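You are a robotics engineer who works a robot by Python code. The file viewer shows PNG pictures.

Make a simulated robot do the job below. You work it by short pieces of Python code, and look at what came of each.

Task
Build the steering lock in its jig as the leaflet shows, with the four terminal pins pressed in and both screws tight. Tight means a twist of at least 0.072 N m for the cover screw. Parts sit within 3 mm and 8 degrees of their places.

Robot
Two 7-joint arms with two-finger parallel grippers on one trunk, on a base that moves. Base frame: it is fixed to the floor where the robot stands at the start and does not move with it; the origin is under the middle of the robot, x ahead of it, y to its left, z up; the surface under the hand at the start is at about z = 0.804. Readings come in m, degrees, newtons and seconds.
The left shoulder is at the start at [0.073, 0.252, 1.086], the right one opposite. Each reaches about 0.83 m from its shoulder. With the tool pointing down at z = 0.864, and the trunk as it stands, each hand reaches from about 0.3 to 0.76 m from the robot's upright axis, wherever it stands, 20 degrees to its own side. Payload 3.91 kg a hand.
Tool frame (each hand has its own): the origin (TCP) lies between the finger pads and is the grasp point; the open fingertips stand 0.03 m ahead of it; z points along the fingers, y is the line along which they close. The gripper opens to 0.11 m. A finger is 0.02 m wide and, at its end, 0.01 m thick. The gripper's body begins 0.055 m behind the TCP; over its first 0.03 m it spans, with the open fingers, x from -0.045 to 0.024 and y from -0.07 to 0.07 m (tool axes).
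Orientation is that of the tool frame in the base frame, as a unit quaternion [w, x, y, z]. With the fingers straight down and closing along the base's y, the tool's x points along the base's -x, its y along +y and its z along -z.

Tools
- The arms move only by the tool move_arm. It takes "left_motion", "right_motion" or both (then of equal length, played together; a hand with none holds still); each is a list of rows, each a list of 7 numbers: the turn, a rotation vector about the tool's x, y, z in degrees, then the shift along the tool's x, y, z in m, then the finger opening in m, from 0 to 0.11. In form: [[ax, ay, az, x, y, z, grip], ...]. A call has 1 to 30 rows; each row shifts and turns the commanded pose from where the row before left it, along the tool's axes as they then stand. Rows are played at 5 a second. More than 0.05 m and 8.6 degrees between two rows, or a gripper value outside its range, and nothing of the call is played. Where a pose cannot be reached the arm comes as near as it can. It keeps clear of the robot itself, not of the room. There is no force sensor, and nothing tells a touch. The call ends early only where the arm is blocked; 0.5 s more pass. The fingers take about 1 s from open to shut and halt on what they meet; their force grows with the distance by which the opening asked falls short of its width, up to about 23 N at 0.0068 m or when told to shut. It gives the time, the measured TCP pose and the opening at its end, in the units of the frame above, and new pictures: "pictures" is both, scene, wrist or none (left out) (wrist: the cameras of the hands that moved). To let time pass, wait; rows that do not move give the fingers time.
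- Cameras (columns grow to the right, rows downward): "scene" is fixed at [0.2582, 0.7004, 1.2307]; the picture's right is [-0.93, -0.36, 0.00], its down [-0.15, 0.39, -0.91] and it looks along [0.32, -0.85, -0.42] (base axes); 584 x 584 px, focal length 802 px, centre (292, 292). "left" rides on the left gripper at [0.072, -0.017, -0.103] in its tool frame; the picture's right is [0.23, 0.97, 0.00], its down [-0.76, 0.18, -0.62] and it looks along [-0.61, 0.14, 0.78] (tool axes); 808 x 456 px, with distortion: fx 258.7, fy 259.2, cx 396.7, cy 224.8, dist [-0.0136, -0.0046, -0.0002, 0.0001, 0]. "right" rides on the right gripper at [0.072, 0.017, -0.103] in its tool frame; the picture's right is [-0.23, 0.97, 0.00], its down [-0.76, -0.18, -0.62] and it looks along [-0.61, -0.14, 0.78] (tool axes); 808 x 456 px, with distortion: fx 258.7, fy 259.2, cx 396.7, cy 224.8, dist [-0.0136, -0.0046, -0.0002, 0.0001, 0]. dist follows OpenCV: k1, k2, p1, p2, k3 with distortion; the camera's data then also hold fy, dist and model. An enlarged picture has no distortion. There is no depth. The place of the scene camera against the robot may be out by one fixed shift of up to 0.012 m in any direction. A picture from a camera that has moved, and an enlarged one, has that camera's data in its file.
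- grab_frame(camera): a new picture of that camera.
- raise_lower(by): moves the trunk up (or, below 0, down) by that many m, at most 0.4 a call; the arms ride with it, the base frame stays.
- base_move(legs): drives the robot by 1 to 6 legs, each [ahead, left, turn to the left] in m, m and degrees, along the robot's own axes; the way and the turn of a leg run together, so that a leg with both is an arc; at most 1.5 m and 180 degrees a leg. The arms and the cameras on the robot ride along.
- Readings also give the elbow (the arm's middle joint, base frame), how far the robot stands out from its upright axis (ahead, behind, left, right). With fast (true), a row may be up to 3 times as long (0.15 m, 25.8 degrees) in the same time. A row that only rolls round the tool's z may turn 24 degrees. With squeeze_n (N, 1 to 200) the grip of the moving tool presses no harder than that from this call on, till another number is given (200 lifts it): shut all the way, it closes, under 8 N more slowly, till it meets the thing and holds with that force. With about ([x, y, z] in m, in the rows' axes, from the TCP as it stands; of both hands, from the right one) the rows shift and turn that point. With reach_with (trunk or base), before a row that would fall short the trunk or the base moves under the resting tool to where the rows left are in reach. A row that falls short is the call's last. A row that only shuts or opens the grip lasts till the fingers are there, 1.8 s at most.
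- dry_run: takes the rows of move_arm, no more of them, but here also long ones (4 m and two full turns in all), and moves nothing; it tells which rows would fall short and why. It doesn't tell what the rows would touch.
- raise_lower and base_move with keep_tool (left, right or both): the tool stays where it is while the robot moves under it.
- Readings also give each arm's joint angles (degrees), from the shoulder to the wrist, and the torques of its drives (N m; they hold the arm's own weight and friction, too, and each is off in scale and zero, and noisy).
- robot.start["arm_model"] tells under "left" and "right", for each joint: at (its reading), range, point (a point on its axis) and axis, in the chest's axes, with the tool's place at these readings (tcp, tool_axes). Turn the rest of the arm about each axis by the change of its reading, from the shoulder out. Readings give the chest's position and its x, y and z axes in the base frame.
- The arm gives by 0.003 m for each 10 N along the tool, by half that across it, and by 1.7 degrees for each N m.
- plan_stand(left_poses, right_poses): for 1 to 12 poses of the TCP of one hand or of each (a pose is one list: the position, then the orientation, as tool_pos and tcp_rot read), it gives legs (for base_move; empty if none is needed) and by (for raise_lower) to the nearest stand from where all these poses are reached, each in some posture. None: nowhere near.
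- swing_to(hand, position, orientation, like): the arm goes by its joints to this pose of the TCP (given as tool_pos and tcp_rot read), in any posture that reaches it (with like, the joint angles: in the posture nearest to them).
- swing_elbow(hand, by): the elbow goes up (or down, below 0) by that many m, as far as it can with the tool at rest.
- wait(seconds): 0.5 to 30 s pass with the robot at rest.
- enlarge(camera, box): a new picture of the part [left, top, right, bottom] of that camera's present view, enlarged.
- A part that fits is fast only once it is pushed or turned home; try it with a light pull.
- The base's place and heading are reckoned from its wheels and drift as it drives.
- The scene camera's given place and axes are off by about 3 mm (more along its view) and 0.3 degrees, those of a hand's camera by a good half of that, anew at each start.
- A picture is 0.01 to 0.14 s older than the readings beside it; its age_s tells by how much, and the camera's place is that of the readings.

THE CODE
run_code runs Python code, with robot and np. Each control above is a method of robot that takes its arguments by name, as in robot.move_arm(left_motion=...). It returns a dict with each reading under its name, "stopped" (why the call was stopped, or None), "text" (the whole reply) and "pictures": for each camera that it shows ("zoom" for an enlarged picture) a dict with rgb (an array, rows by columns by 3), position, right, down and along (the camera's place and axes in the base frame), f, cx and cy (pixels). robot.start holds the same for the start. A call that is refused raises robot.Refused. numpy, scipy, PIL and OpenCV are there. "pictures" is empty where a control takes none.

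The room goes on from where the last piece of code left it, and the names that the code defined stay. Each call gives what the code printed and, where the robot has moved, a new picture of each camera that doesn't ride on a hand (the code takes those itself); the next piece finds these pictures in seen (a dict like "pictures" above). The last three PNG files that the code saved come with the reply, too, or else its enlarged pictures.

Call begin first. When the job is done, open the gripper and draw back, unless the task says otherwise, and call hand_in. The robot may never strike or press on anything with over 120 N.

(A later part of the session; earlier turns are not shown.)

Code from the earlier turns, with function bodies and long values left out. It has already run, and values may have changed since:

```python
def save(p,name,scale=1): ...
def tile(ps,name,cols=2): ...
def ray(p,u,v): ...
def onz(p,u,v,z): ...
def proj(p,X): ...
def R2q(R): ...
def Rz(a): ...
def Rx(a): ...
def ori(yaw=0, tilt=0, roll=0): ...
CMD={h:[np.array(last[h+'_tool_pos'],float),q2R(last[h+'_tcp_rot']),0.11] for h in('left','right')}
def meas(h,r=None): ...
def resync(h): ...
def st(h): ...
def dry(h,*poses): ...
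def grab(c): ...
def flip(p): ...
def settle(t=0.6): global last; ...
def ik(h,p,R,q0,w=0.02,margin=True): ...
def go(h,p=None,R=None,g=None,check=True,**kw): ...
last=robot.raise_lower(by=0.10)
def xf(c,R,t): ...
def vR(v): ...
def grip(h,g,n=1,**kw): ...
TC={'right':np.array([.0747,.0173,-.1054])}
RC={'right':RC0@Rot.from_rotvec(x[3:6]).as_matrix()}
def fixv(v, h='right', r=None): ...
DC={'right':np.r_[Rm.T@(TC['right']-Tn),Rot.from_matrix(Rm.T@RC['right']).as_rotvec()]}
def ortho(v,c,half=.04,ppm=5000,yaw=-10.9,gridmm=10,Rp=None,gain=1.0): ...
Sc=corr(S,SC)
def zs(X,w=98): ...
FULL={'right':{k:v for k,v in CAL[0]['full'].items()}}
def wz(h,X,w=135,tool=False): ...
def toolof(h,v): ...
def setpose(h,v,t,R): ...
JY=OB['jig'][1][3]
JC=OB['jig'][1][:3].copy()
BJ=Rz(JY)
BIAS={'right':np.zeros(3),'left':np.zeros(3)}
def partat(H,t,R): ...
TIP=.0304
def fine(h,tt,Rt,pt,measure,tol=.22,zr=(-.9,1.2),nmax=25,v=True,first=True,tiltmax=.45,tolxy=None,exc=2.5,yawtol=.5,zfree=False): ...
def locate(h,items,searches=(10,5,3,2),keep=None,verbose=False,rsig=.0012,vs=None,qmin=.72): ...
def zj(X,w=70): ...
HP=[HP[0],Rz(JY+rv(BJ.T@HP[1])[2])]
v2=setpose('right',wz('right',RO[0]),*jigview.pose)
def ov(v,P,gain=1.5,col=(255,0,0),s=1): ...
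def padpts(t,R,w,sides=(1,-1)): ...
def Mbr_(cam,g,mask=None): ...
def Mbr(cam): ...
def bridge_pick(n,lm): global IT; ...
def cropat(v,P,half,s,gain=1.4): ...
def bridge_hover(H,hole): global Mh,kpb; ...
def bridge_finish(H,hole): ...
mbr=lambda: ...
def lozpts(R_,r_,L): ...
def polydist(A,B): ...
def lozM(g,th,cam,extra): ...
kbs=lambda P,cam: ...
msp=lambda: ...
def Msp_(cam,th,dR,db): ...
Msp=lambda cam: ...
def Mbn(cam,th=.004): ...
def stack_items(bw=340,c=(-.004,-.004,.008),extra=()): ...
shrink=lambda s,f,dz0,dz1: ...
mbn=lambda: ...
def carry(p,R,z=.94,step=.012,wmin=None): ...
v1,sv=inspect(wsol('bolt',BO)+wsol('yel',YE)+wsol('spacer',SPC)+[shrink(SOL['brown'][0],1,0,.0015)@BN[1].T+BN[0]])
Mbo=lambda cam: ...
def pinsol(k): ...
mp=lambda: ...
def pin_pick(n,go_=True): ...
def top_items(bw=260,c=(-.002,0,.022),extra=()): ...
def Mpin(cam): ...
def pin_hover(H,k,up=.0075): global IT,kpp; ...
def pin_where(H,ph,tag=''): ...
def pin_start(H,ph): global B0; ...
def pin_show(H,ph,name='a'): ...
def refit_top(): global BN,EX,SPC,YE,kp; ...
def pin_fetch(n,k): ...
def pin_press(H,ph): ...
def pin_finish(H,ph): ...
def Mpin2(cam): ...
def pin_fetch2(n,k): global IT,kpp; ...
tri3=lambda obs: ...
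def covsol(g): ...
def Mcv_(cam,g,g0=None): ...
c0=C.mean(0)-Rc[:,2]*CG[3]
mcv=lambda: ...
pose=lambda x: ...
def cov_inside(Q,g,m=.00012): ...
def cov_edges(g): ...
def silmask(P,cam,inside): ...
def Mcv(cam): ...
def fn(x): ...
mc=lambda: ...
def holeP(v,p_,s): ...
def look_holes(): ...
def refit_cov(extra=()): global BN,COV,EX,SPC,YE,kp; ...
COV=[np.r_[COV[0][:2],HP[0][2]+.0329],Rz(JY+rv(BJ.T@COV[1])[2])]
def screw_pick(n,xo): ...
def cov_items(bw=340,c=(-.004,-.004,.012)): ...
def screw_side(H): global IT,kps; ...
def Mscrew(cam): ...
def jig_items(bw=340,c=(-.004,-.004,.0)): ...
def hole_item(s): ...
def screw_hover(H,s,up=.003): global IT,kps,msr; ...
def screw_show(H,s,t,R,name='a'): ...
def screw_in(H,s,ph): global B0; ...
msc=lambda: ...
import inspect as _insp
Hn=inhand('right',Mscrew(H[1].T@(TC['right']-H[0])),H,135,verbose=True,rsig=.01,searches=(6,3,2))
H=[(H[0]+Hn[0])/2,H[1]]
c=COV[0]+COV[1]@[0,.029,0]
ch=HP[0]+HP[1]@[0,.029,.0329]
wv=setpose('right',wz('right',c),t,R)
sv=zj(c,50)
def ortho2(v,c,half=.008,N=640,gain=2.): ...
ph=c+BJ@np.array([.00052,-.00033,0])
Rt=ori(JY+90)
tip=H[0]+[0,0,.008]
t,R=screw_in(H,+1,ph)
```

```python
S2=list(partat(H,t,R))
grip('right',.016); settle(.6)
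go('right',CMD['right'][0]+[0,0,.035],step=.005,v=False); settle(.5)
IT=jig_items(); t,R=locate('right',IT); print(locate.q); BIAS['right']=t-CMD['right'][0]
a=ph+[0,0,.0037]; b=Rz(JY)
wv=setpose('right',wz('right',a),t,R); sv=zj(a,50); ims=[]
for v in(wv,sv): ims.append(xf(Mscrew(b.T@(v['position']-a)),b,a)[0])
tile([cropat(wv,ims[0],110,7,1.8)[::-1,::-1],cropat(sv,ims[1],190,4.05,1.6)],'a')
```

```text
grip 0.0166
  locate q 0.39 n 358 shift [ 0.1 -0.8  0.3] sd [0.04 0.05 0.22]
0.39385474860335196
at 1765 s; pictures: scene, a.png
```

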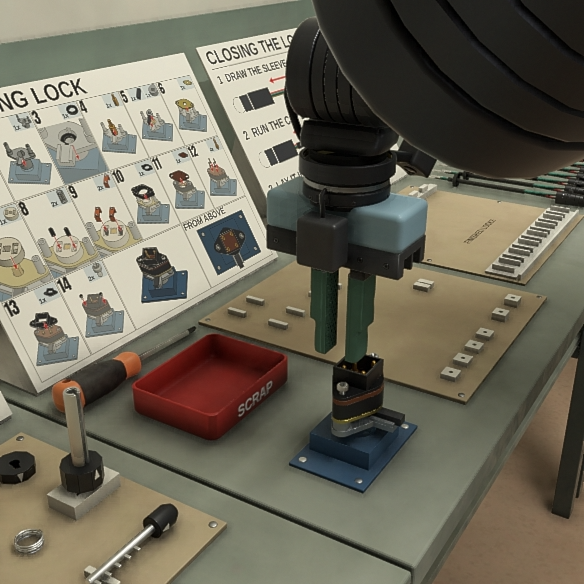

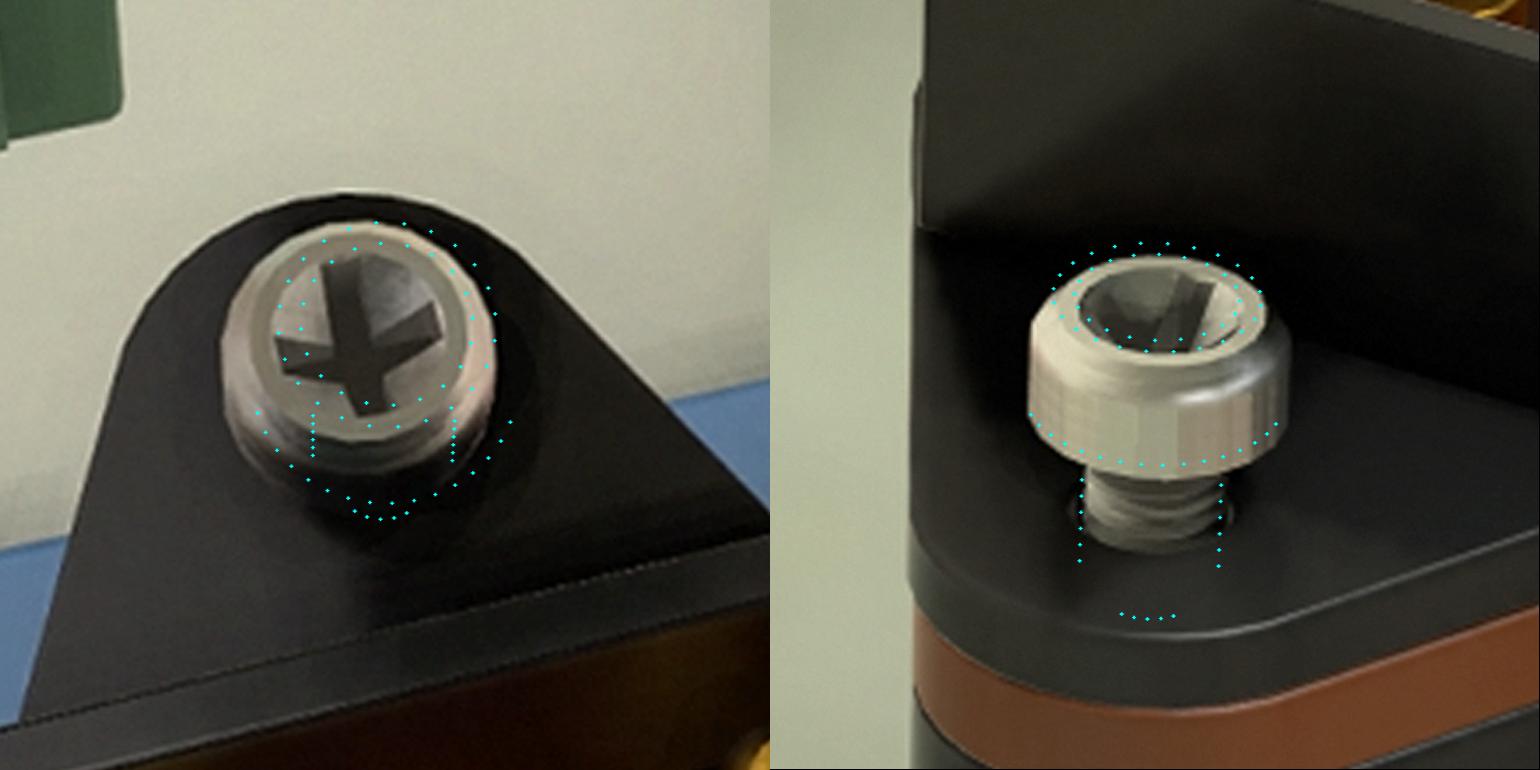

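```python
S2=[ph+[0,0,.0032],Rz(JY)]
r=robot.enlarge(camera='scene',box=[40,290,210,460]); a=r['pictures']['zoom']['rgb']
r=robot.enlarge(camera='scene',box=[55,255,155,355]); b=r['pictures']['zoom']['rgb']
r=robot.enlarge(camera='scene',box=[130,295,210,375]); c_=r['pictures']['zoom']['rgb']
print(a.shape)
tile([a,b,c_],'a')
print(robot.start['arm_model']['right'])
```

```text
(584, 584, 3)
{'at': [30.62, 129.63, 33.15, 125.29, 139.73, -88.5, 46.87], 'range': [[-66.0, 170.0], [-23.0, 147.0], [-147.0, 147.0], [2.0, 144.0], [-164.0, 164.0], [-115.0, 115.0], [-172.0, 172.0]], 'point': [[0.02, -0.182, 0.0], [0.02, -0.252, 0.0], [-0.0124, -0.3289, 0.0548], [-0.0729, -0.4979, 0.2063], [-0.0131, -0.439, 0.2656], [0.1124, -0.2865, 0.3338], [0.1405, -0.2865, 0.2866]], 'axis': [[0.0, -1.0, 0.0], [-0.8606, 0.0, -0.5094], [-0.3249, -0.7702, 0.5489], [-0.799, 0.534, 0.2764], [0.6007, 0.7296, 0.3268], [0.6272, -0.6836, 0.3733], [0.5114, -0.0001, -0.8594]], 'slides': [False, False, False, False, False, False, False], 'tcp': [0.2096, -0.2866, 0.1706], 'tool_axes': [[-0.8594, -0.0002, -0.5114], [-0.0001, 1.0, -0.0002], [0.5114, -0.0001, -0.8594]]}
at 1765 s; pictures: a.png
```

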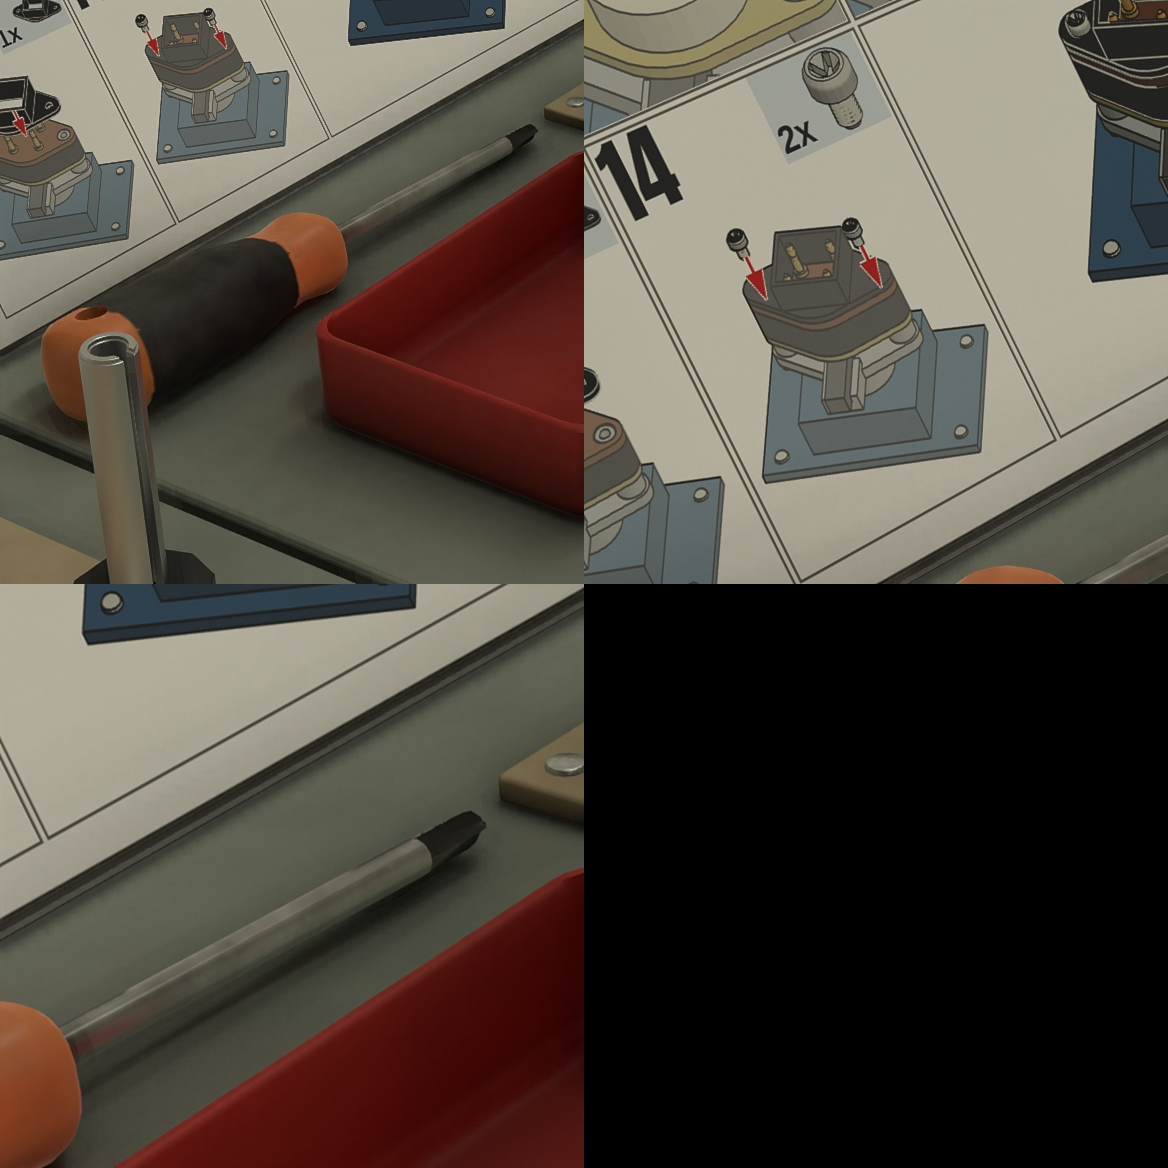

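```python
go('right',np.r_[CMD['right'][0][:2],.96],step=.012,v=False)
go('right',[.60,.05,.93],ori(JY),step=.02,astep=6,v=False); settle(.6)
print(last['right_tool_pos'] if 'right_tool_pos' in last else list(last.keys()))
vv=grab('right'); 
print(meas('right'),BIAS['right'])
save(vv['rgb'],'a')
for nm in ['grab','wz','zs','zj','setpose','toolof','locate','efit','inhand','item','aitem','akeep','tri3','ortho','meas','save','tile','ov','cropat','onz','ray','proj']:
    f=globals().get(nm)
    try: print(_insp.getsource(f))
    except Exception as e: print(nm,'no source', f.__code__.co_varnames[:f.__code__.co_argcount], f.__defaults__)
```

```text
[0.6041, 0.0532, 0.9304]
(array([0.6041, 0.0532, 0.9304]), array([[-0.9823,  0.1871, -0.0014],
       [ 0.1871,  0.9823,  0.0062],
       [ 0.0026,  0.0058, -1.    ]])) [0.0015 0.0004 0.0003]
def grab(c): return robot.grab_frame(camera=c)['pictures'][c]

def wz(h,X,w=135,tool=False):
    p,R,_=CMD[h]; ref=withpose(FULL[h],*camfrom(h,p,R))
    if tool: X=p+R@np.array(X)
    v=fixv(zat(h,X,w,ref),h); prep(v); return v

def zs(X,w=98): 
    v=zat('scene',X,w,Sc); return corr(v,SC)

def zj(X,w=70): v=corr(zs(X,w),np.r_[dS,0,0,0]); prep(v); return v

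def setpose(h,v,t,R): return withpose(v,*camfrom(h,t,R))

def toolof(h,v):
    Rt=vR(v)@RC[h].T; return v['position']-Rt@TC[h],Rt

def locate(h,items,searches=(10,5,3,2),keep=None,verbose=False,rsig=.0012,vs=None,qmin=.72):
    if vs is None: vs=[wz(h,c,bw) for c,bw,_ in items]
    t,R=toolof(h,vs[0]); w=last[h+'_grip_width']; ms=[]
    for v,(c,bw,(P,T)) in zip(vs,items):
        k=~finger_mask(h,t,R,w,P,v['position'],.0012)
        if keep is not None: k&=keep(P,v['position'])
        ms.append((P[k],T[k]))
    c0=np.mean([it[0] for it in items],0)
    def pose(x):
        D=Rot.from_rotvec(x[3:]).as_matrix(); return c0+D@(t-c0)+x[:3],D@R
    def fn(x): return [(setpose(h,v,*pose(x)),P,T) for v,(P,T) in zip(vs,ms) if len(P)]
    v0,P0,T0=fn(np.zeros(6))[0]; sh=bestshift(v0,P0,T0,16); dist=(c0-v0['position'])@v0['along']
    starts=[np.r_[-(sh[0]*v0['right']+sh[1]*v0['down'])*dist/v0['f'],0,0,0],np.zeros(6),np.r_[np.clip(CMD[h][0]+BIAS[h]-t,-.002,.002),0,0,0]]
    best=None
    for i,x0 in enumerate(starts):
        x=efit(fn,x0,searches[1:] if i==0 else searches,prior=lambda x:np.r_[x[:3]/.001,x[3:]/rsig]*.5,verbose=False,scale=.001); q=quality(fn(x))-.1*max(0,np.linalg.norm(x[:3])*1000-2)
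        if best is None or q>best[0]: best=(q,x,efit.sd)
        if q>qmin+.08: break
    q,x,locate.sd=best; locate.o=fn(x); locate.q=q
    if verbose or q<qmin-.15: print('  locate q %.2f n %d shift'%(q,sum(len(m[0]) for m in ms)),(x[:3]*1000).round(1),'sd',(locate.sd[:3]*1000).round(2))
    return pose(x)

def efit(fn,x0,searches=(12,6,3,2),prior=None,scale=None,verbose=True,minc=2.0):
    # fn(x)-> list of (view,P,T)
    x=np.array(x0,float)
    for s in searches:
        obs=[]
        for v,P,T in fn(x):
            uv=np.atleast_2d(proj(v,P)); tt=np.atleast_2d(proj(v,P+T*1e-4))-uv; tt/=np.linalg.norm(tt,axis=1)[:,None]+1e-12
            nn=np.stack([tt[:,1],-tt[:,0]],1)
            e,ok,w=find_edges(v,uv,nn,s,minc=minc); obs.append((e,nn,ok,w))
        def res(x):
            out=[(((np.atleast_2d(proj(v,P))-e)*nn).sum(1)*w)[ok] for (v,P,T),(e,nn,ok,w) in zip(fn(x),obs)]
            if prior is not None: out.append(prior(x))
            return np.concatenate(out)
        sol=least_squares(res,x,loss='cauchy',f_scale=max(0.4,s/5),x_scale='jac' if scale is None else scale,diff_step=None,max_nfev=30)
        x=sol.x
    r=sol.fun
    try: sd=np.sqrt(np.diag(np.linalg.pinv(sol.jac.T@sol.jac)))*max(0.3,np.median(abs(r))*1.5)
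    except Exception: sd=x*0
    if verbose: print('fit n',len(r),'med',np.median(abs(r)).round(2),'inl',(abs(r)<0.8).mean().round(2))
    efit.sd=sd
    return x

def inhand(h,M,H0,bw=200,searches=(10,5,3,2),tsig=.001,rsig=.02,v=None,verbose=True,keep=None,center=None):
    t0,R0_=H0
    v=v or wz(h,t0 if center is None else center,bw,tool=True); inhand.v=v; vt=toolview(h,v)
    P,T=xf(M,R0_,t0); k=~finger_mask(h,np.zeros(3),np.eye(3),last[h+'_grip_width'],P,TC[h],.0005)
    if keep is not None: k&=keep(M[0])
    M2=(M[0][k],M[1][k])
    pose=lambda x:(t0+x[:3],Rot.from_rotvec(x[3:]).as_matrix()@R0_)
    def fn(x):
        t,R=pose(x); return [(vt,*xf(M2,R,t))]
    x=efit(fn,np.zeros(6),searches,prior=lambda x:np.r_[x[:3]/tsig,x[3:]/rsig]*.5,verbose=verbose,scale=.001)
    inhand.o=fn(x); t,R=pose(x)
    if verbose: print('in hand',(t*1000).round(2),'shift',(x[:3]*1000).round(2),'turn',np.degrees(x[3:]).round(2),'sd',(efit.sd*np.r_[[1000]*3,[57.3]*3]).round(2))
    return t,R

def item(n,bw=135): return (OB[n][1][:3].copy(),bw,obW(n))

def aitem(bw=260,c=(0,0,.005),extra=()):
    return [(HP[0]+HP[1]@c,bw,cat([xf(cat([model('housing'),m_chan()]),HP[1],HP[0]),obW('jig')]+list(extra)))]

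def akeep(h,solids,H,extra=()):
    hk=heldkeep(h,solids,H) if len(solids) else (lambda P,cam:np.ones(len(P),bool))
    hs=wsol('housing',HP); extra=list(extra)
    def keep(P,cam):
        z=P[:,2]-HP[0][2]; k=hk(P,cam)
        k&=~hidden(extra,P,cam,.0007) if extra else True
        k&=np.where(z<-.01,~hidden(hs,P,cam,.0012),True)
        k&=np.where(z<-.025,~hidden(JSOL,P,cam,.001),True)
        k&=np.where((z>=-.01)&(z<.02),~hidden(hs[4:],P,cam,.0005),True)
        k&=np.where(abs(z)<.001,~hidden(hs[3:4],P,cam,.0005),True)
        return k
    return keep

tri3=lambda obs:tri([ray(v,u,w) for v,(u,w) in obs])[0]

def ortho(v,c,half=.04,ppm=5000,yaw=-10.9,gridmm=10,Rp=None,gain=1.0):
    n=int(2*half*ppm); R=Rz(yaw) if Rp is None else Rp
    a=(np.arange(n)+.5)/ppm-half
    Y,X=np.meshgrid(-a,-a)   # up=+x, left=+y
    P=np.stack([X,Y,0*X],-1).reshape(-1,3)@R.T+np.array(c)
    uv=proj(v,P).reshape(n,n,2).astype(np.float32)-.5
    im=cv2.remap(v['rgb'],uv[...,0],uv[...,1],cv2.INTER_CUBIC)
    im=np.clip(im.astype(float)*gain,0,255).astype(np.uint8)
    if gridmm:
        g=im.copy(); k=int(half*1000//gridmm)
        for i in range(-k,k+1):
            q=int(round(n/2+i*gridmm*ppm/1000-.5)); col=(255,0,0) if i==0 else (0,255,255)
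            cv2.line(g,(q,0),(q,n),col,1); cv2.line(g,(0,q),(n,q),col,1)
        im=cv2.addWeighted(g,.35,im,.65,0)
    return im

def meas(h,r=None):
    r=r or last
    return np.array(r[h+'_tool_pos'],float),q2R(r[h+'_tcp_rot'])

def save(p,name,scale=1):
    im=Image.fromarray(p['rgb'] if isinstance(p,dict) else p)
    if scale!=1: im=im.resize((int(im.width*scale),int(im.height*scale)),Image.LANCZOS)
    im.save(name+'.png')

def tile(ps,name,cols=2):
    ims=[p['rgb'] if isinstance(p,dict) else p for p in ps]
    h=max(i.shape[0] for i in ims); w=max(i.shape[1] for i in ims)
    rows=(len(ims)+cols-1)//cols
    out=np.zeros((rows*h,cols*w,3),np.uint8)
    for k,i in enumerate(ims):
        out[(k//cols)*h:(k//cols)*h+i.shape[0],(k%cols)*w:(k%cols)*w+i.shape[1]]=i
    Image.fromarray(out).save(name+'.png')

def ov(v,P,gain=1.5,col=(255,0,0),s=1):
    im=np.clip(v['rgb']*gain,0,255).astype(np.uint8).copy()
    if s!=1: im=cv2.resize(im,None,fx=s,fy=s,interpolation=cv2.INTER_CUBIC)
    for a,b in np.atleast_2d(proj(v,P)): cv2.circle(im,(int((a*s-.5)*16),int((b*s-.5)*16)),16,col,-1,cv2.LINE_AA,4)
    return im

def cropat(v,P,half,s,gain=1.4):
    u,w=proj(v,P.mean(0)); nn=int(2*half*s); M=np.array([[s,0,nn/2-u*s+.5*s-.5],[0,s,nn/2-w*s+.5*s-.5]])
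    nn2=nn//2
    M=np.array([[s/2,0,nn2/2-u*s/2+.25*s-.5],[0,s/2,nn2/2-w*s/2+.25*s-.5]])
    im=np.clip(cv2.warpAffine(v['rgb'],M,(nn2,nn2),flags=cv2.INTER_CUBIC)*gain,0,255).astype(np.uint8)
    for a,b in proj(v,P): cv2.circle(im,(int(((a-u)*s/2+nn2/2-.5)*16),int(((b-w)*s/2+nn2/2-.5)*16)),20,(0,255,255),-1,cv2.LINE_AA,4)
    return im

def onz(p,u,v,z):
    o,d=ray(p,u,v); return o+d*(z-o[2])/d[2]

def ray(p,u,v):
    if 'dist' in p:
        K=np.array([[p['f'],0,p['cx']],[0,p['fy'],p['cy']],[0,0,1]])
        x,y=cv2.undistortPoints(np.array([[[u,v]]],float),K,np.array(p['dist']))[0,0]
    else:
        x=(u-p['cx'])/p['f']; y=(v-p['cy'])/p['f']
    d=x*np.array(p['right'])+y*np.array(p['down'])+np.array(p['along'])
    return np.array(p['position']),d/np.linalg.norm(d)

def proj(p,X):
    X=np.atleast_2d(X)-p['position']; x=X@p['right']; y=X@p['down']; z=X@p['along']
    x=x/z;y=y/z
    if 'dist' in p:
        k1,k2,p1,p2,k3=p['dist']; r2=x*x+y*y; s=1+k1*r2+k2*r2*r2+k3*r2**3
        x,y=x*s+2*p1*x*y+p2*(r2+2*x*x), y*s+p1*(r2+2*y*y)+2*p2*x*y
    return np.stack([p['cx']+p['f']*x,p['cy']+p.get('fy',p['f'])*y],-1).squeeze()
at 1770 s; pictures: scene, a.png
```

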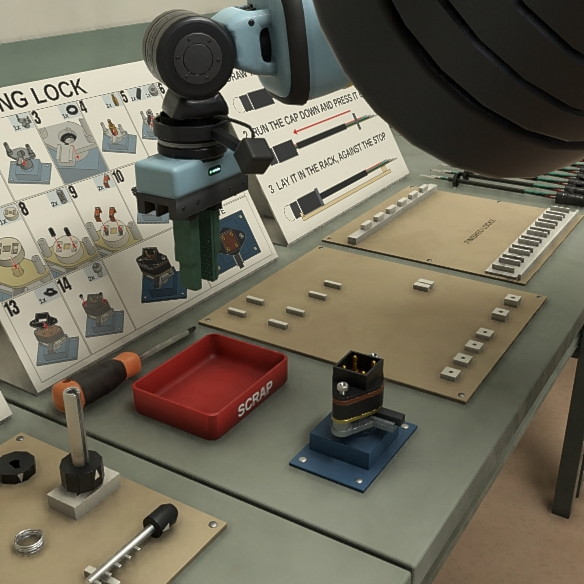

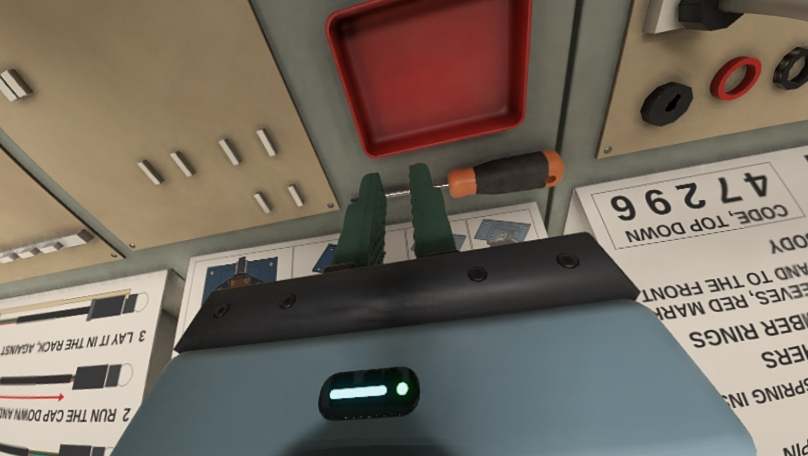

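```python
go('right',[.655,.07,.925],ori(JY),g=.016,step=.02,v=False); settle(.8)
c0=np.array([.675,.075,.812])
v1=wz('right',c0+[0.012,.05,0],190); v2=wz('right',c0+[-.012,-.05,0],190)
s1=zs(np.array([.69,.125,.815]),120); s2=zs(np.array([.66,.02,.81]),100)
tile([flip(v1),flip(v2)] if False else [v1['rgb'][::-1,::-1],v2['rgb'][::-1,::-1]],'a')
save(ortho(fixv(grab('right'),'right') if False else grab('right'),[.675,.075,.812],half=.13,ppm=4000,yaw=-12,gridmm=0),'b')
```

```text
Traceback (most recent call last):
  File "code206", line 1, in <module>
    go('right',[.655,.07,.925],ori(JY),g=.016,step=.02,v=False); settle(.8)
    ~~^^^^^^^^^^^^^^^^^^^^^^^^^^^^^^^^^^^^^^^^^^^^^^^^^^^^^^^^^
  File "code14", line 10, in go
    if 'every row is in reach' not in t: raise RuntimeError('dry run: '+t)
                                         ^^^^^^^^^^^^^^^^^^^^^^^^^^^^^^^^^
RuntimeError: dry run: right hand would fall short: row 1, 2 (row 1: the arm is stretched; short by 0.028 m and 0.0 degrees; no clear posture reaches the last pose from here; it does with the base 0.1 m ahead and 0.0 to the left and the trunk moved by -0.15; with reach_with the robot looks for a place from which the rows are in reach)
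at 1770 s; pictures: scene
```

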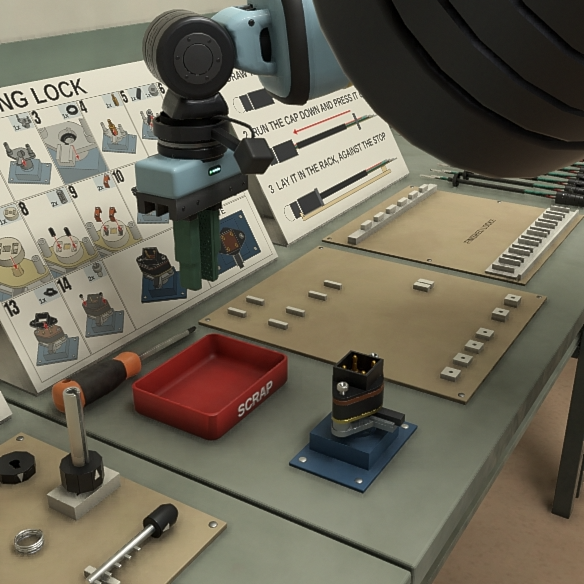

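```python
go('right',[.665,.06,.92],ori(JY,25),g=.016,step=.02,astep=5,v=False); settle(.8)
c0=np.array([.675,.075,.812])
v1=wz('right',c0+[0.012,.05,0],190); v2=wz('right',c0+[-.012,-.05,0],190)
s1=zs(np.array([.69,.125,.815]),120); s2=zs(np.array([.66,.02,.81]),100)
tile([v1['rgb'][::-1,::-1],v2['rgb'][::-1,::-1]],'a')
vv=grab('right')
save(ortho(vv,[.675,.075,.812],half=.13,ppm=4000,yaw=-12,gridmm=10),'b')
```

```text
Traceback (most recent call last):
  File "code207", line 1, in <module>
    go('right',[.665,.06,.92],ori(JY,25),g=.016,step=.02,astep=5,v=False); settle(.8)
    ~~^^^^^^^^^^^^^^^^^^^^^^^^^^^^^^^^^^^^^^^^^^^^^^^^^^^^^^^^^^^^^^^^^^^
  File "code14", line 10, in go
    if 'every row is in reach' not in t: raise RuntimeError('dry run: '+t)
                                         ^^^^^^^^^^^^^^^^^^^^^^^^^^^^^^^^^
RuntimeError: dry run: right hand would fall short: row 2, 3 (row 2: the arm would meet the robot's body; short by 0.023 m and 8.0 degrees; the last pose is in reach with the trunk moved by -0.05 m; with reach_with the robot looks for a place from which the rows are in reach)
at 1770 s; pictures: scene
```

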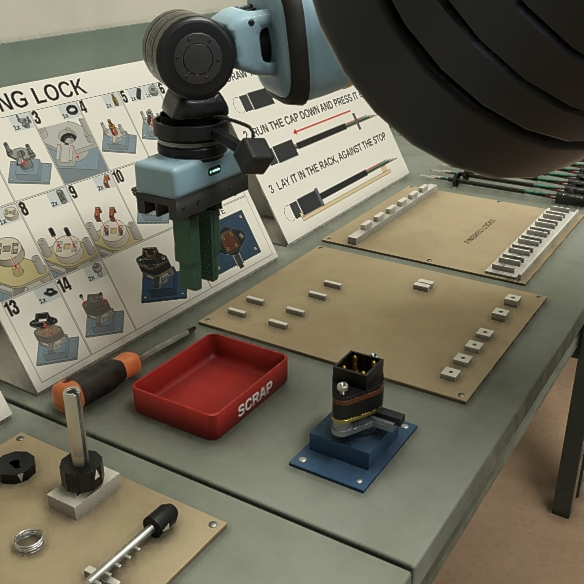

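```python
print({k:v for k,v in last.items() if k not in('pictures','text')})
go('right',[.635,-.03,.93],ori(JY),step=.02,astep=5,v=False); settle(.8)
c0=np.array([.675,.075,.812])
v1=wz('right',c0+[0.012,.05,0],150); v2=wz('right',c0+[-.012,-.05,0],150)
s1=zs(np.array([.69,.125,.815]),120); s2=zs(np.array([.66,.02,.81]),100)
tile([v1['rgb'][::-1,::-1],v2['rgb'][::-1,::-1]],'a')
vv=grab('right')
save(ortho(vv,[.675,.075,.812],half=.13,ppm=4000,yaw=-12,gridmm=10),'b')
```

```text
{'stopped': None, 't': 1769.9, 'left_tool_pos': [0.4985, 0.3301, 1.3519], 'left_tcp_rot': [0.424, 0.0, 0.906, -0.001], 'left_grip_width': 0.11, 'left_joint angles': [114.0, 51.4, -37.7, 108.8, 67.2, -109.3, 40.6], 'left_joint torques': [11.03, -1.19, 7.97, -0.13, -0.39, 0.41, -0.12], 'left_elbow': [0.2667, 0.501, 1.2299], 'right_tool_pos': [0.6041, 0.0532, 0.9304], 'right_tcp_rot': [-0.001, 0.094, 0.996, 0.003], 'right_grip_width': 0.0166, 'right_joint angles': [103.8, -16.8, -93.1, 24.4, 88.7, -83.6, 52.2], 'right_joint torques': [24.6, -0.32, 3.42, 0.22, -0.02, 0.02, 0.0], 'right_elbow': [0.3552, -0.1247, 1.1542], 'trunk travel left (down, up)': [-0.45, 0.065], 'robot x, y, heading': [0.0012, 0.0042, -0.0], 'stands out': [0.656, 0.28, 0.582, 0.321], 'chest position': [0.0283, -0.0002, 1.1983], 'chest axes': [[0.9361, 0.0, -0.3517], [0.0, 1.0, 0.0], [0.3517, 0.0, 0.9361]]}
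at 1772 s; pictures: scene, a.png, b.png
```

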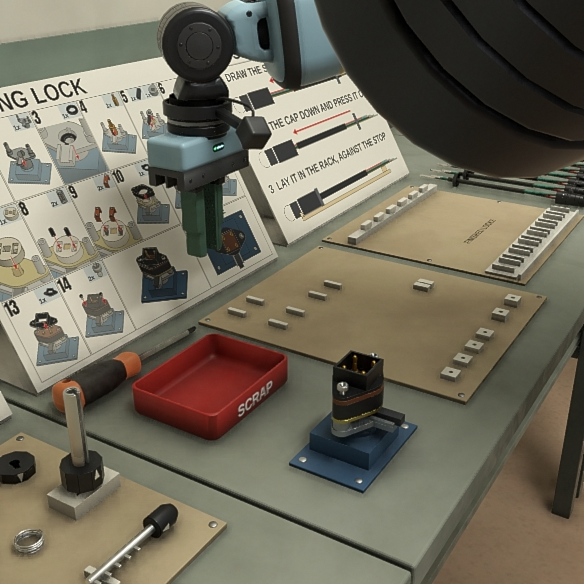

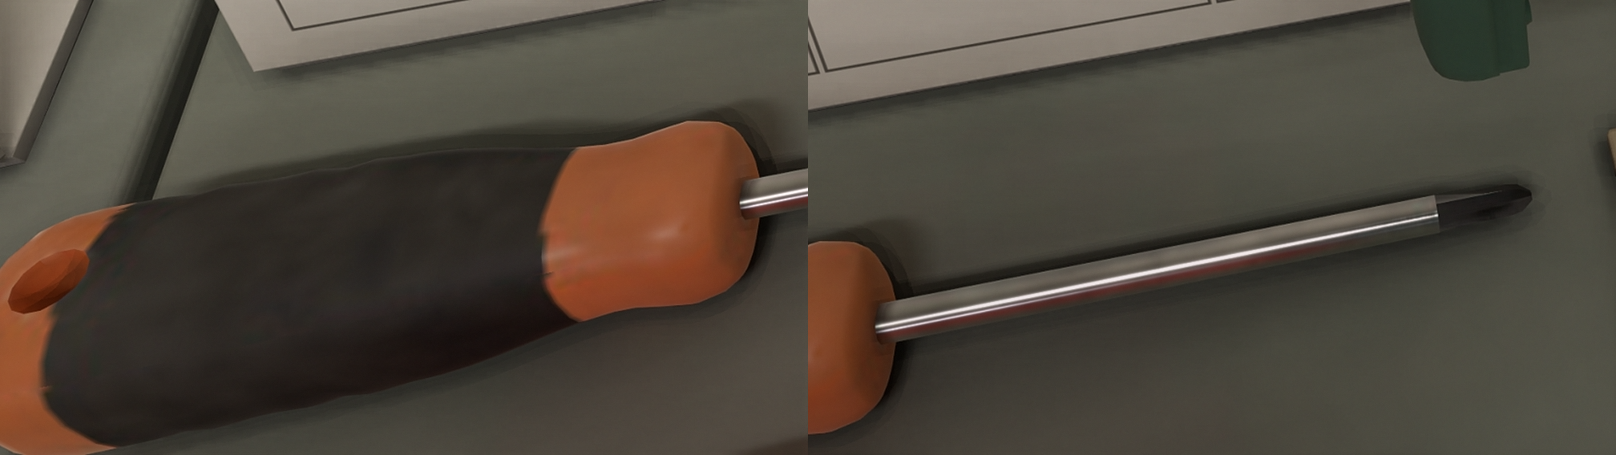

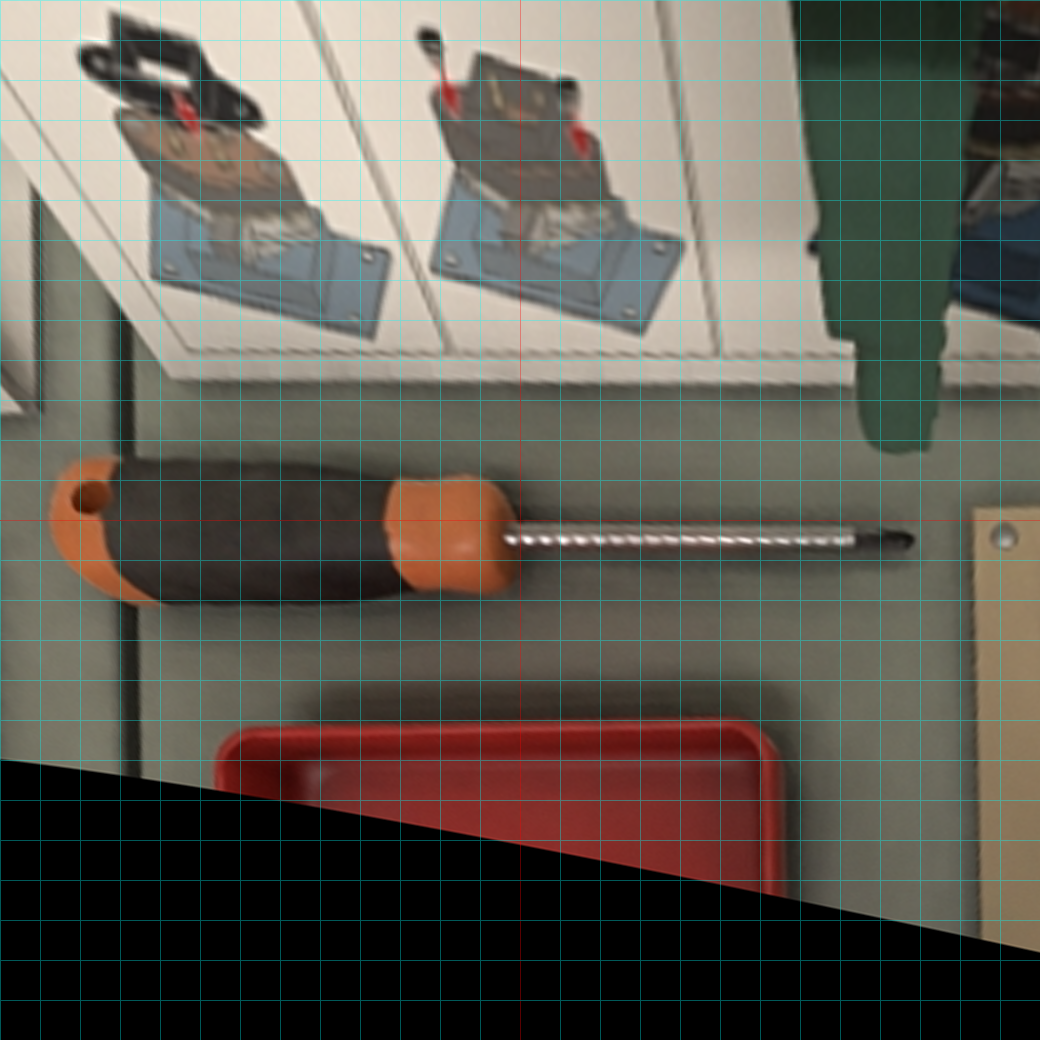

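```python
tile([np.clip(s1['rgb']*1.5,0,255).astype('u1'),np.clip(s2['rgb']*1.5,0,255).astype('u1')],'a')
tile([np.clip(v1['rgb']*1.3,0,255).astype('u1'),np.clip(v2['rgb']*1.3,0,255).astype('u1')],'b')
print(v1['rgb'].shape)
```

```text
(455, 808, 3)
at 1772 s; pictures: a.png, b.png
```

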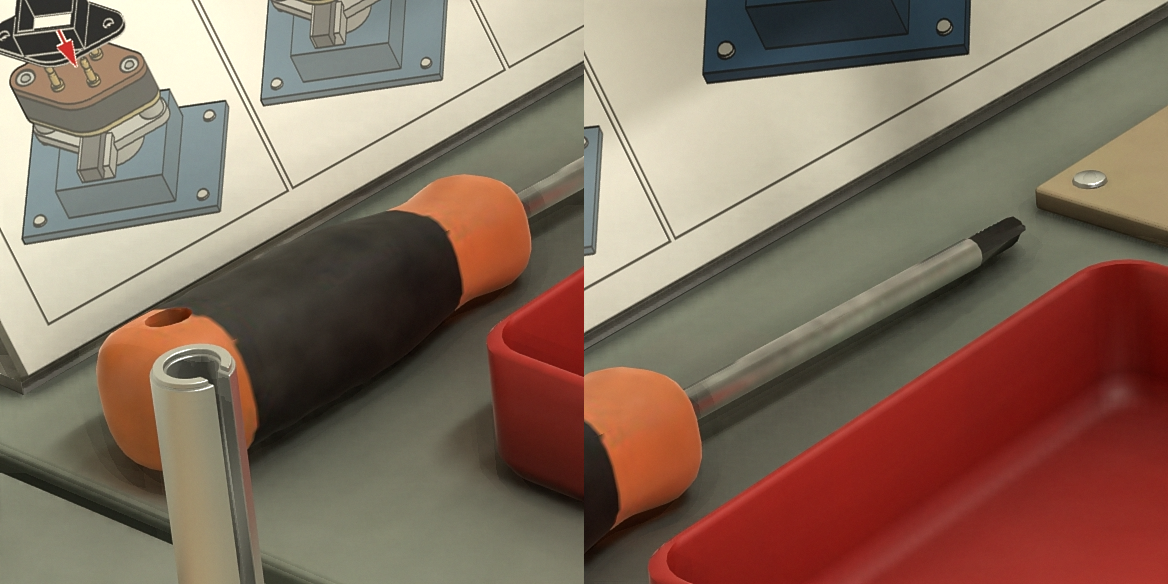

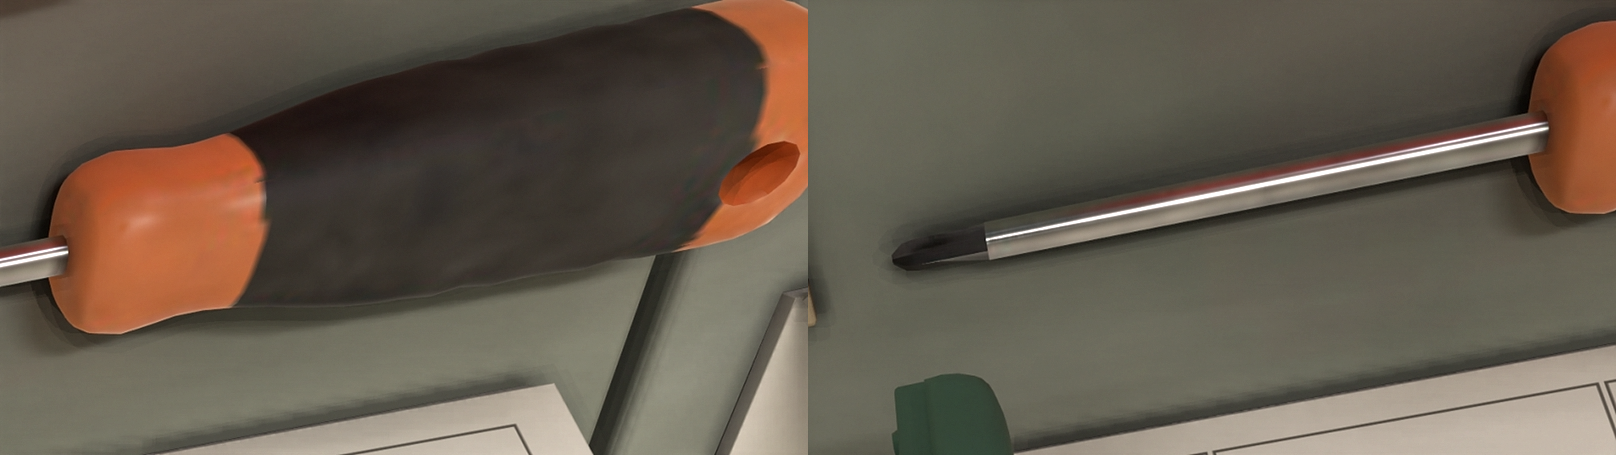

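```python
def plane2(v,a,b):
    o,d1=ray(v,*a); _,d2=ray(v,*b); nn=np.cross(d1,d2); nn/=np.linalg.norm(nn); return nn,nn@o
n1,k1=plane2(v2,(179,241),(720,136)); n2,k2=plane2(s2,(391,254),(115,399))
def online(v,u,w,nn,k):
    o,d=ray(v,u,w); return o+d*(k-nn@o)/(nn@d)
pA=online(v2,179,241,n2,k2); pB=online(v2,732,133.5,n2,k2); pT=online(v2,84,259,n2,k2)
print(pA,pB,pT,np.linalg.norm(pA-pB),np.linalg.norm(pT-pB),np.linalg.norm(pT-pA)); print(tri3([(v2,(179,241)),(s2,(391,254))]))
ax=(pA-pB)/np.linalg.norm(pA-pB); print('axis',ax,np.degrees(np.arctan2(ax[1],ax[0])),np.degrees(np.arcsin(ax[2])))
print('hole',tri3([(v1,(760,173)),(s1,(169,317))]))
print('leaflet corner',tri3([(v1,(554,384)),(s1,(24,378))]), 'frame corner',tri3([(v1,(517,425)),(s1,(49,323))]))
# leaflet lean: top right corner in scene
b1=np.array([.733,.156,.803]); b2=np.array([.643,-.252,.803]); e=(b1-b2)/np.linalg.norm(b1-b2)
br=onz(Sc,277,258,.803); print('bottom right',br); tr=online(Sc,185,55,e,e@br); print('top right',tr,np.degrees(np.arctan2(tr[2]-br[2],np.linalg.norm((tr-br)[:2]))))
print('tray top', [onz(Sc,*q,.828) for q in [(133,385),(215,335)]])
```

```text
[ 0.6535 -0.0058  0.8058] [0.6699 0.0783 0.8119] [ 0.6503 -0.0215  0.8048] 0.08588559571278809 0.1019830267744103 0.016097900185184272
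[ 0.6529 -0.0058  0.8065]
axis [-0.1918 -0.9789 -0.0705] -101.0850550297914 -4.042180001384731
hole [0.6895 0.1642 0.8313]
leaflet corner [0.7317 0.1586 0.8047] frame corner [0.7322 0.1485 0.8118]
bottom right [ 0.644  -0.2517  0.803 ]
top right [ 0.786  -0.283   1.0621] 60.68842940448437
tray top [array([0.6311, 0.1433, 0.828 ]), array([0.603 , 0.0253, 0.828 ])]
at 1772 s; pictures: none, as the robot has not moved
```

```python
SD0=(pB.copy(),ax.copy())
go('right',[.50,-.20,1.05],ori(JY),step=.03,v=False); settle(.5); print(last['right_joint angles'])
resync('left')
def pickR(roll):
    # tool x along the screwdriver toward its tip; fingers lean ahead by roll
    x=ax.copy(); z=np.array([0,0,-1.]); z=z-x*(z@x); z/=np.linalg.norm(z); y=np.cross(z,x); R=np.c_[x,y,z]
    s=np.sign(y[0]); return R@Rx(-s*roll)
G=pB-ax*.048
for roll in(0,10,15):
    Rl=pickR(roll); p=G-Rl[:,2]*(TIP-.011)
    print(roll,p,Rl[:,2],robot.plan_stand(left_poses=[list(map(float,np.r_[p,R2q(Rl)])),list(map(float,np.r_[p-Rl[:,2]*.08,R2q(Rl)]))])['text'])
```

```text
[119.0, 40.7, -93.2, 99.5, 96.7, -91.0, 69.5]
0 [0.6789 0.124  0.8346] [ 0.0136  0.0692 -0.9975] legs: [[0.15, -0.075, 0.0]]
by: 0.0
10 [0.6756 0.1246 0.8343] [ 0.1838  0.0347 -0.9824] legs: [[0.075, 0.0, 0.0]]
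by: -0.1
15 [0.674 0.125 0.834] [ 0.2671  0.0171 -0.9635] legs: [[0.075, 0.0, 0.0]]
by: -0.1
at 1775 s; pictures: scene
```

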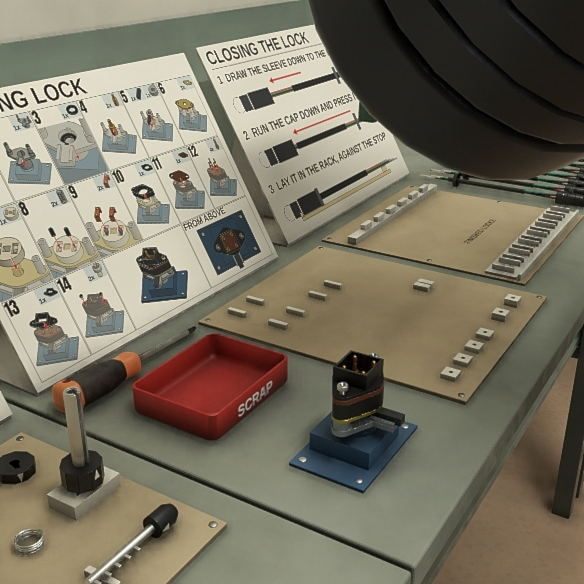

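```python
print(robot.start['chest position'],robot.start['chest axes'])
for roll in (0,10):
    Rl=pickR(roll); p=G-Rl[:,2]*(TIP-.011)
    dry('left',([.55,.25,1.1],ori(40,20)),(p-Rl[:,2]*.1,Rl),(p,Rl))
sv_last=last
for nm,r in (('now',last),('start',robot.start)):
    last=r
    for roll in (0,10):
        Rl=pickR(roll); p=G-Rl[:,2]*(TIP-.011)
        q,e=ik('left',p,Rl,np.array([90,10,-90,40,90,-80,90.])); print(nm,roll,q.round(0),round(e,2))
        q,e=ik('left',p,Rl@Rz(180),np.array([90,10,-90,40,90,-80,-90.])); print(nm,roll,'flip',q.round(0),round(e,2))
last=sv_last
```

```text
[0.0559, 0.0003, 1.097] [[0.8595, 0.0, -0.5112], [0.0, 1.0, 0.0], [0.5112, 0.0, 0.8595]]
10 left hand would fall short: row 8, 9, 10 (row 8: the arm is stretched; short by 0.004 m and 1.0 degrees; the last pose is in reach with the trunk moved by -0.05 m; with reach_with the robot looks for a place from which the rows are in reach)
9 every row is in reach
now 0 [ 95.  -7. -83.  11.  74. -73.  98.] 15.32
now 0 flip [ 95.  -7. -81.  11.  72. -73. -82.] 15.3
now 10 [ 92.   3. -79.  33.  64. -71. 110.] 0.0
now 10 flip [ 92.   3. -81.  33.  66. -71. -70.] 0.0
start 0 [116.   6. -93.  39.  86. -86. 113.] 0.0
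start 0 flip [116.   6. -93.  39.  86. -86. -67.] 0.0
start 10 [113.  15. -88.  59.  75. -80. 124.] 0.0
start 10 flip [114.  15. -91.  59.  77. -79. -56.] 0.0
at 1775 s; pictures: scene
```

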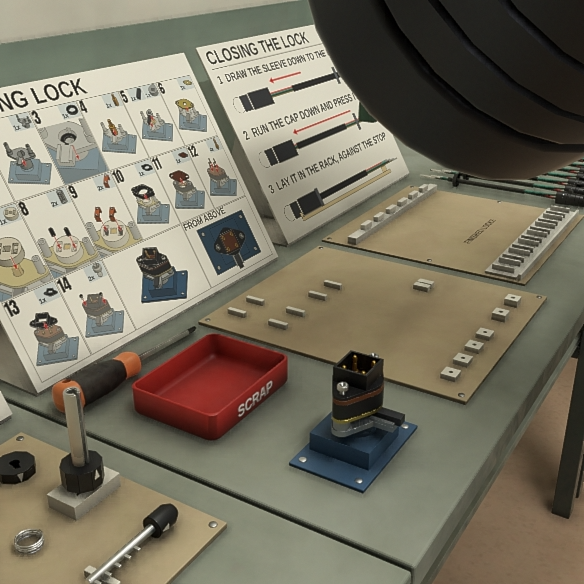

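```python
last=robot.raise_lower(by=-.08); print(last['stopped'],last['chest position']); settle(.6)
resync('left'); resync('right'); print(CMD['left'][0],CMD['right'][0])
Rl=pickR(3); p=G-Rl[:,2]*(TIP-.011)
r=dry('left',([.55,.25,1.1],ori(40,20)),(p-Rl[:,2]*.1,Rl),(p,Rl))
if 'every row' in r['text']:
    go('left',[.55,.25,1.1],ori(40,20),g=.044,step=.03,astep=6)
    go('left',p-Rl[:,2]*.09,Rl,step=.025,astep=6); settle(.7); st('left')
    vl=grab('left'); save(vl['rgb'][::-1,::-1],'a',1.5)
print(DC, TC, RC)
```

```text
None [0.0511, 0.0001, 1.1157]
[0.4976 0.3317 1.271 ] [ 0.5029 -0.1987  0.9679]
9 every row is in reach
left pos [0.5495 0.2504 1.0987] err mm [-0.5  0.4 -1.3] rot err [ 0.22 -0.03 -0.05] grip 0.0442 J [133.0, 40.4, -78.3, 97.9, 82.5, -111.2, 93.4]
left pos [0.6724 0.1195 0.9256] err mm [0.4 0.7 1.3] rot err [ 0.46 -0.24 -0.01] grip 0.0442 J [120.0, 9.8, -87.7, 49.5, 83.2, -91.4, 118.2]
left pos [0.6724 0.1195 0.9253] err mm [0.4 0.7 1. ] rot err [ 0.47 -0.24 -0.1 ] grip 0.0442 J [120.0, 9.9, -87.7, 49.7, 83.2, -91.3, 118.3]
{'right': array([-0.0003, -0.0009, -0.0032, -0.002 , -0.0014, -0.0025])} {'right': array([ 0.0747,  0.0173, -0.1054])} {'right': array([[-0.2267, -0.7608, -0.6081],
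       [ 0.974 , -0.1758, -0.1432],
       [ 0.002 , -0.6247,  0.7808]])}
at 1783 s; pictures: scene, a.png
```

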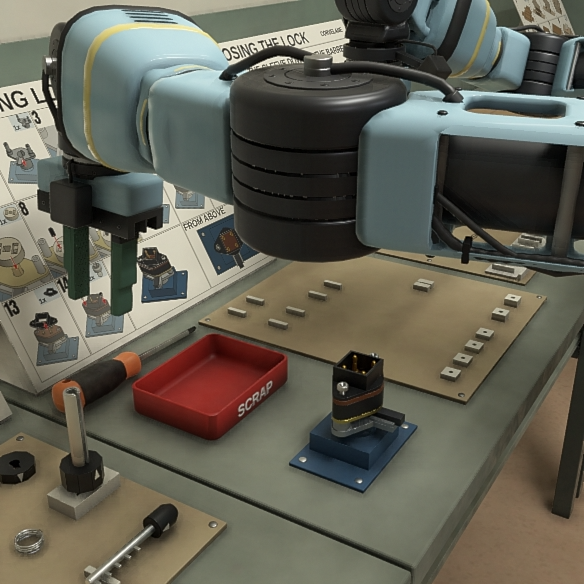

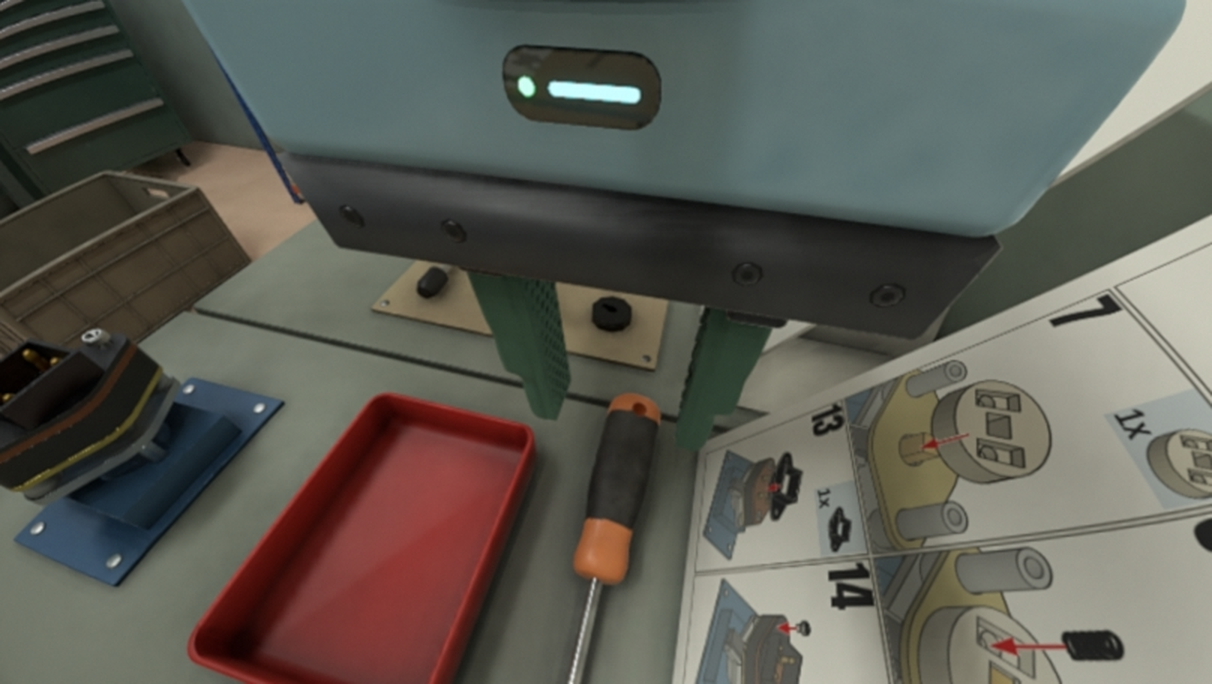

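```python
FULL['left']=vl
pm,Rm=meas('left'); TC['left']=Rm.T@(vl['position']-pm); RC['left']=Rm.T@vR(vl); DC['left']=np.zeros(6); BIAS['left']=np.zeros(3)
print(TC['left'],RC['left'])
# screwdriver outline: s from handle front toward the butt
PROF=np.array([(-.102,.0008),(-.096,.003),(-.086,.003),(0,.003),(.0005,.008),(.003,.0115),(.008,.0132),(.015,.0122),(.022,.0115),(.03,.0125),(.045,.015),(.06,.0158),(.08,.0158),(.095,.015),(.104,.012),(.110,.006)])
def sdpts(p0,a,cam,n=110):
    s=np.linspace(PROF[0,0],PROF[-1,0],n); r=np.interp(s,*PROF.T); C=p0-np.outer(s,a)
    u=np.cross(a,C-cam); u/=np.linalg.norm(u,axis=1)[:,None]
    return np.vstack([C+u*r[:,None],C-u*r[:,None]])
def lshow(name='a',sd=None):
    sd=sd or SD0
    t,R=meas('left'); w=last['left_grip_width']; c=(t+R[:,2]*.03+G)/2
    wv=wz('left',c,330); t2,R2=toolof('left',wv); sv=zs(c,150)
    tile([ov(wv,np.vstack([padpts(t2,R2,w),sdpts(*sd,wv['position'])]),1.3,s=1.3)[::-1,::-1],ov(sv,np.vstack([padpts(t2,R2,w),sdpts(*sd,sv['position'])]),1.4,s=1.3)],name)
    return wv,sv
go('left',p-Rl[:,2]*.045,step=.012); settle(.6)
wv,sv=lshow(); print(last['left_elbow'])
```

```text
[ 0.0734 -0.0179 -0.1017] [[ 0.2253 -0.7626 -0.6064]
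 [ 0.9743  0.1772  0.139 ]
 [ 0.0015 -0.6221  0.7829]]
left pos [0.677  0.1235 0.881 ] err mm [2.  2.  1.6] rot err [ 0.47 -0.24 -0.1 ] grip 0.0442 J [115.9, 9.3, -88.1, 47.6, 80.9, -87.7, 117.1]
[0.4041, 0.2765, 1.0794]
at 1785 s; pictures: scene
```

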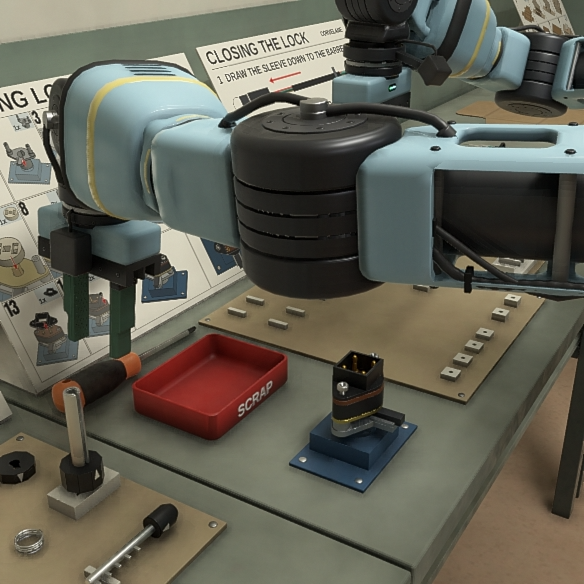

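```python
def lshow(name='a',sd=None,c=None,ww=330,sw=150):
    sd=sd or SD0
    t,R=meas('left'); w=last['left_grip_width']; c=(t+R[:,2]*.03+G)/2 if c is None else c
    wv=wz('left',c,ww); t2,R2=toolof('left',wv); sv=zs(c,sw)
    a=ov(wv,np.vstack([padpts(t2,R2,w),sdpts(*sd,wv['position'])]),1.3,s=1.3)[::-1,::-1]; b=ov(sv,np.vstack([padpts(t2,R2,w),sdpts(*sd,sv['position'])]),1.4,s=1.3)
    out=np.zeros((max(a.shape[0],b.shape[0]),a.shape[1]+b.shape[1],3),'u1'); out[:a.shape[0],:a.shape[1]]=a; out[:b.shape[0],a.shape[1]:]=b; save(out,name)
    return wv,sv
wv,sv=lshow()
```

```text
at 1785 s; pictures: a.png
```

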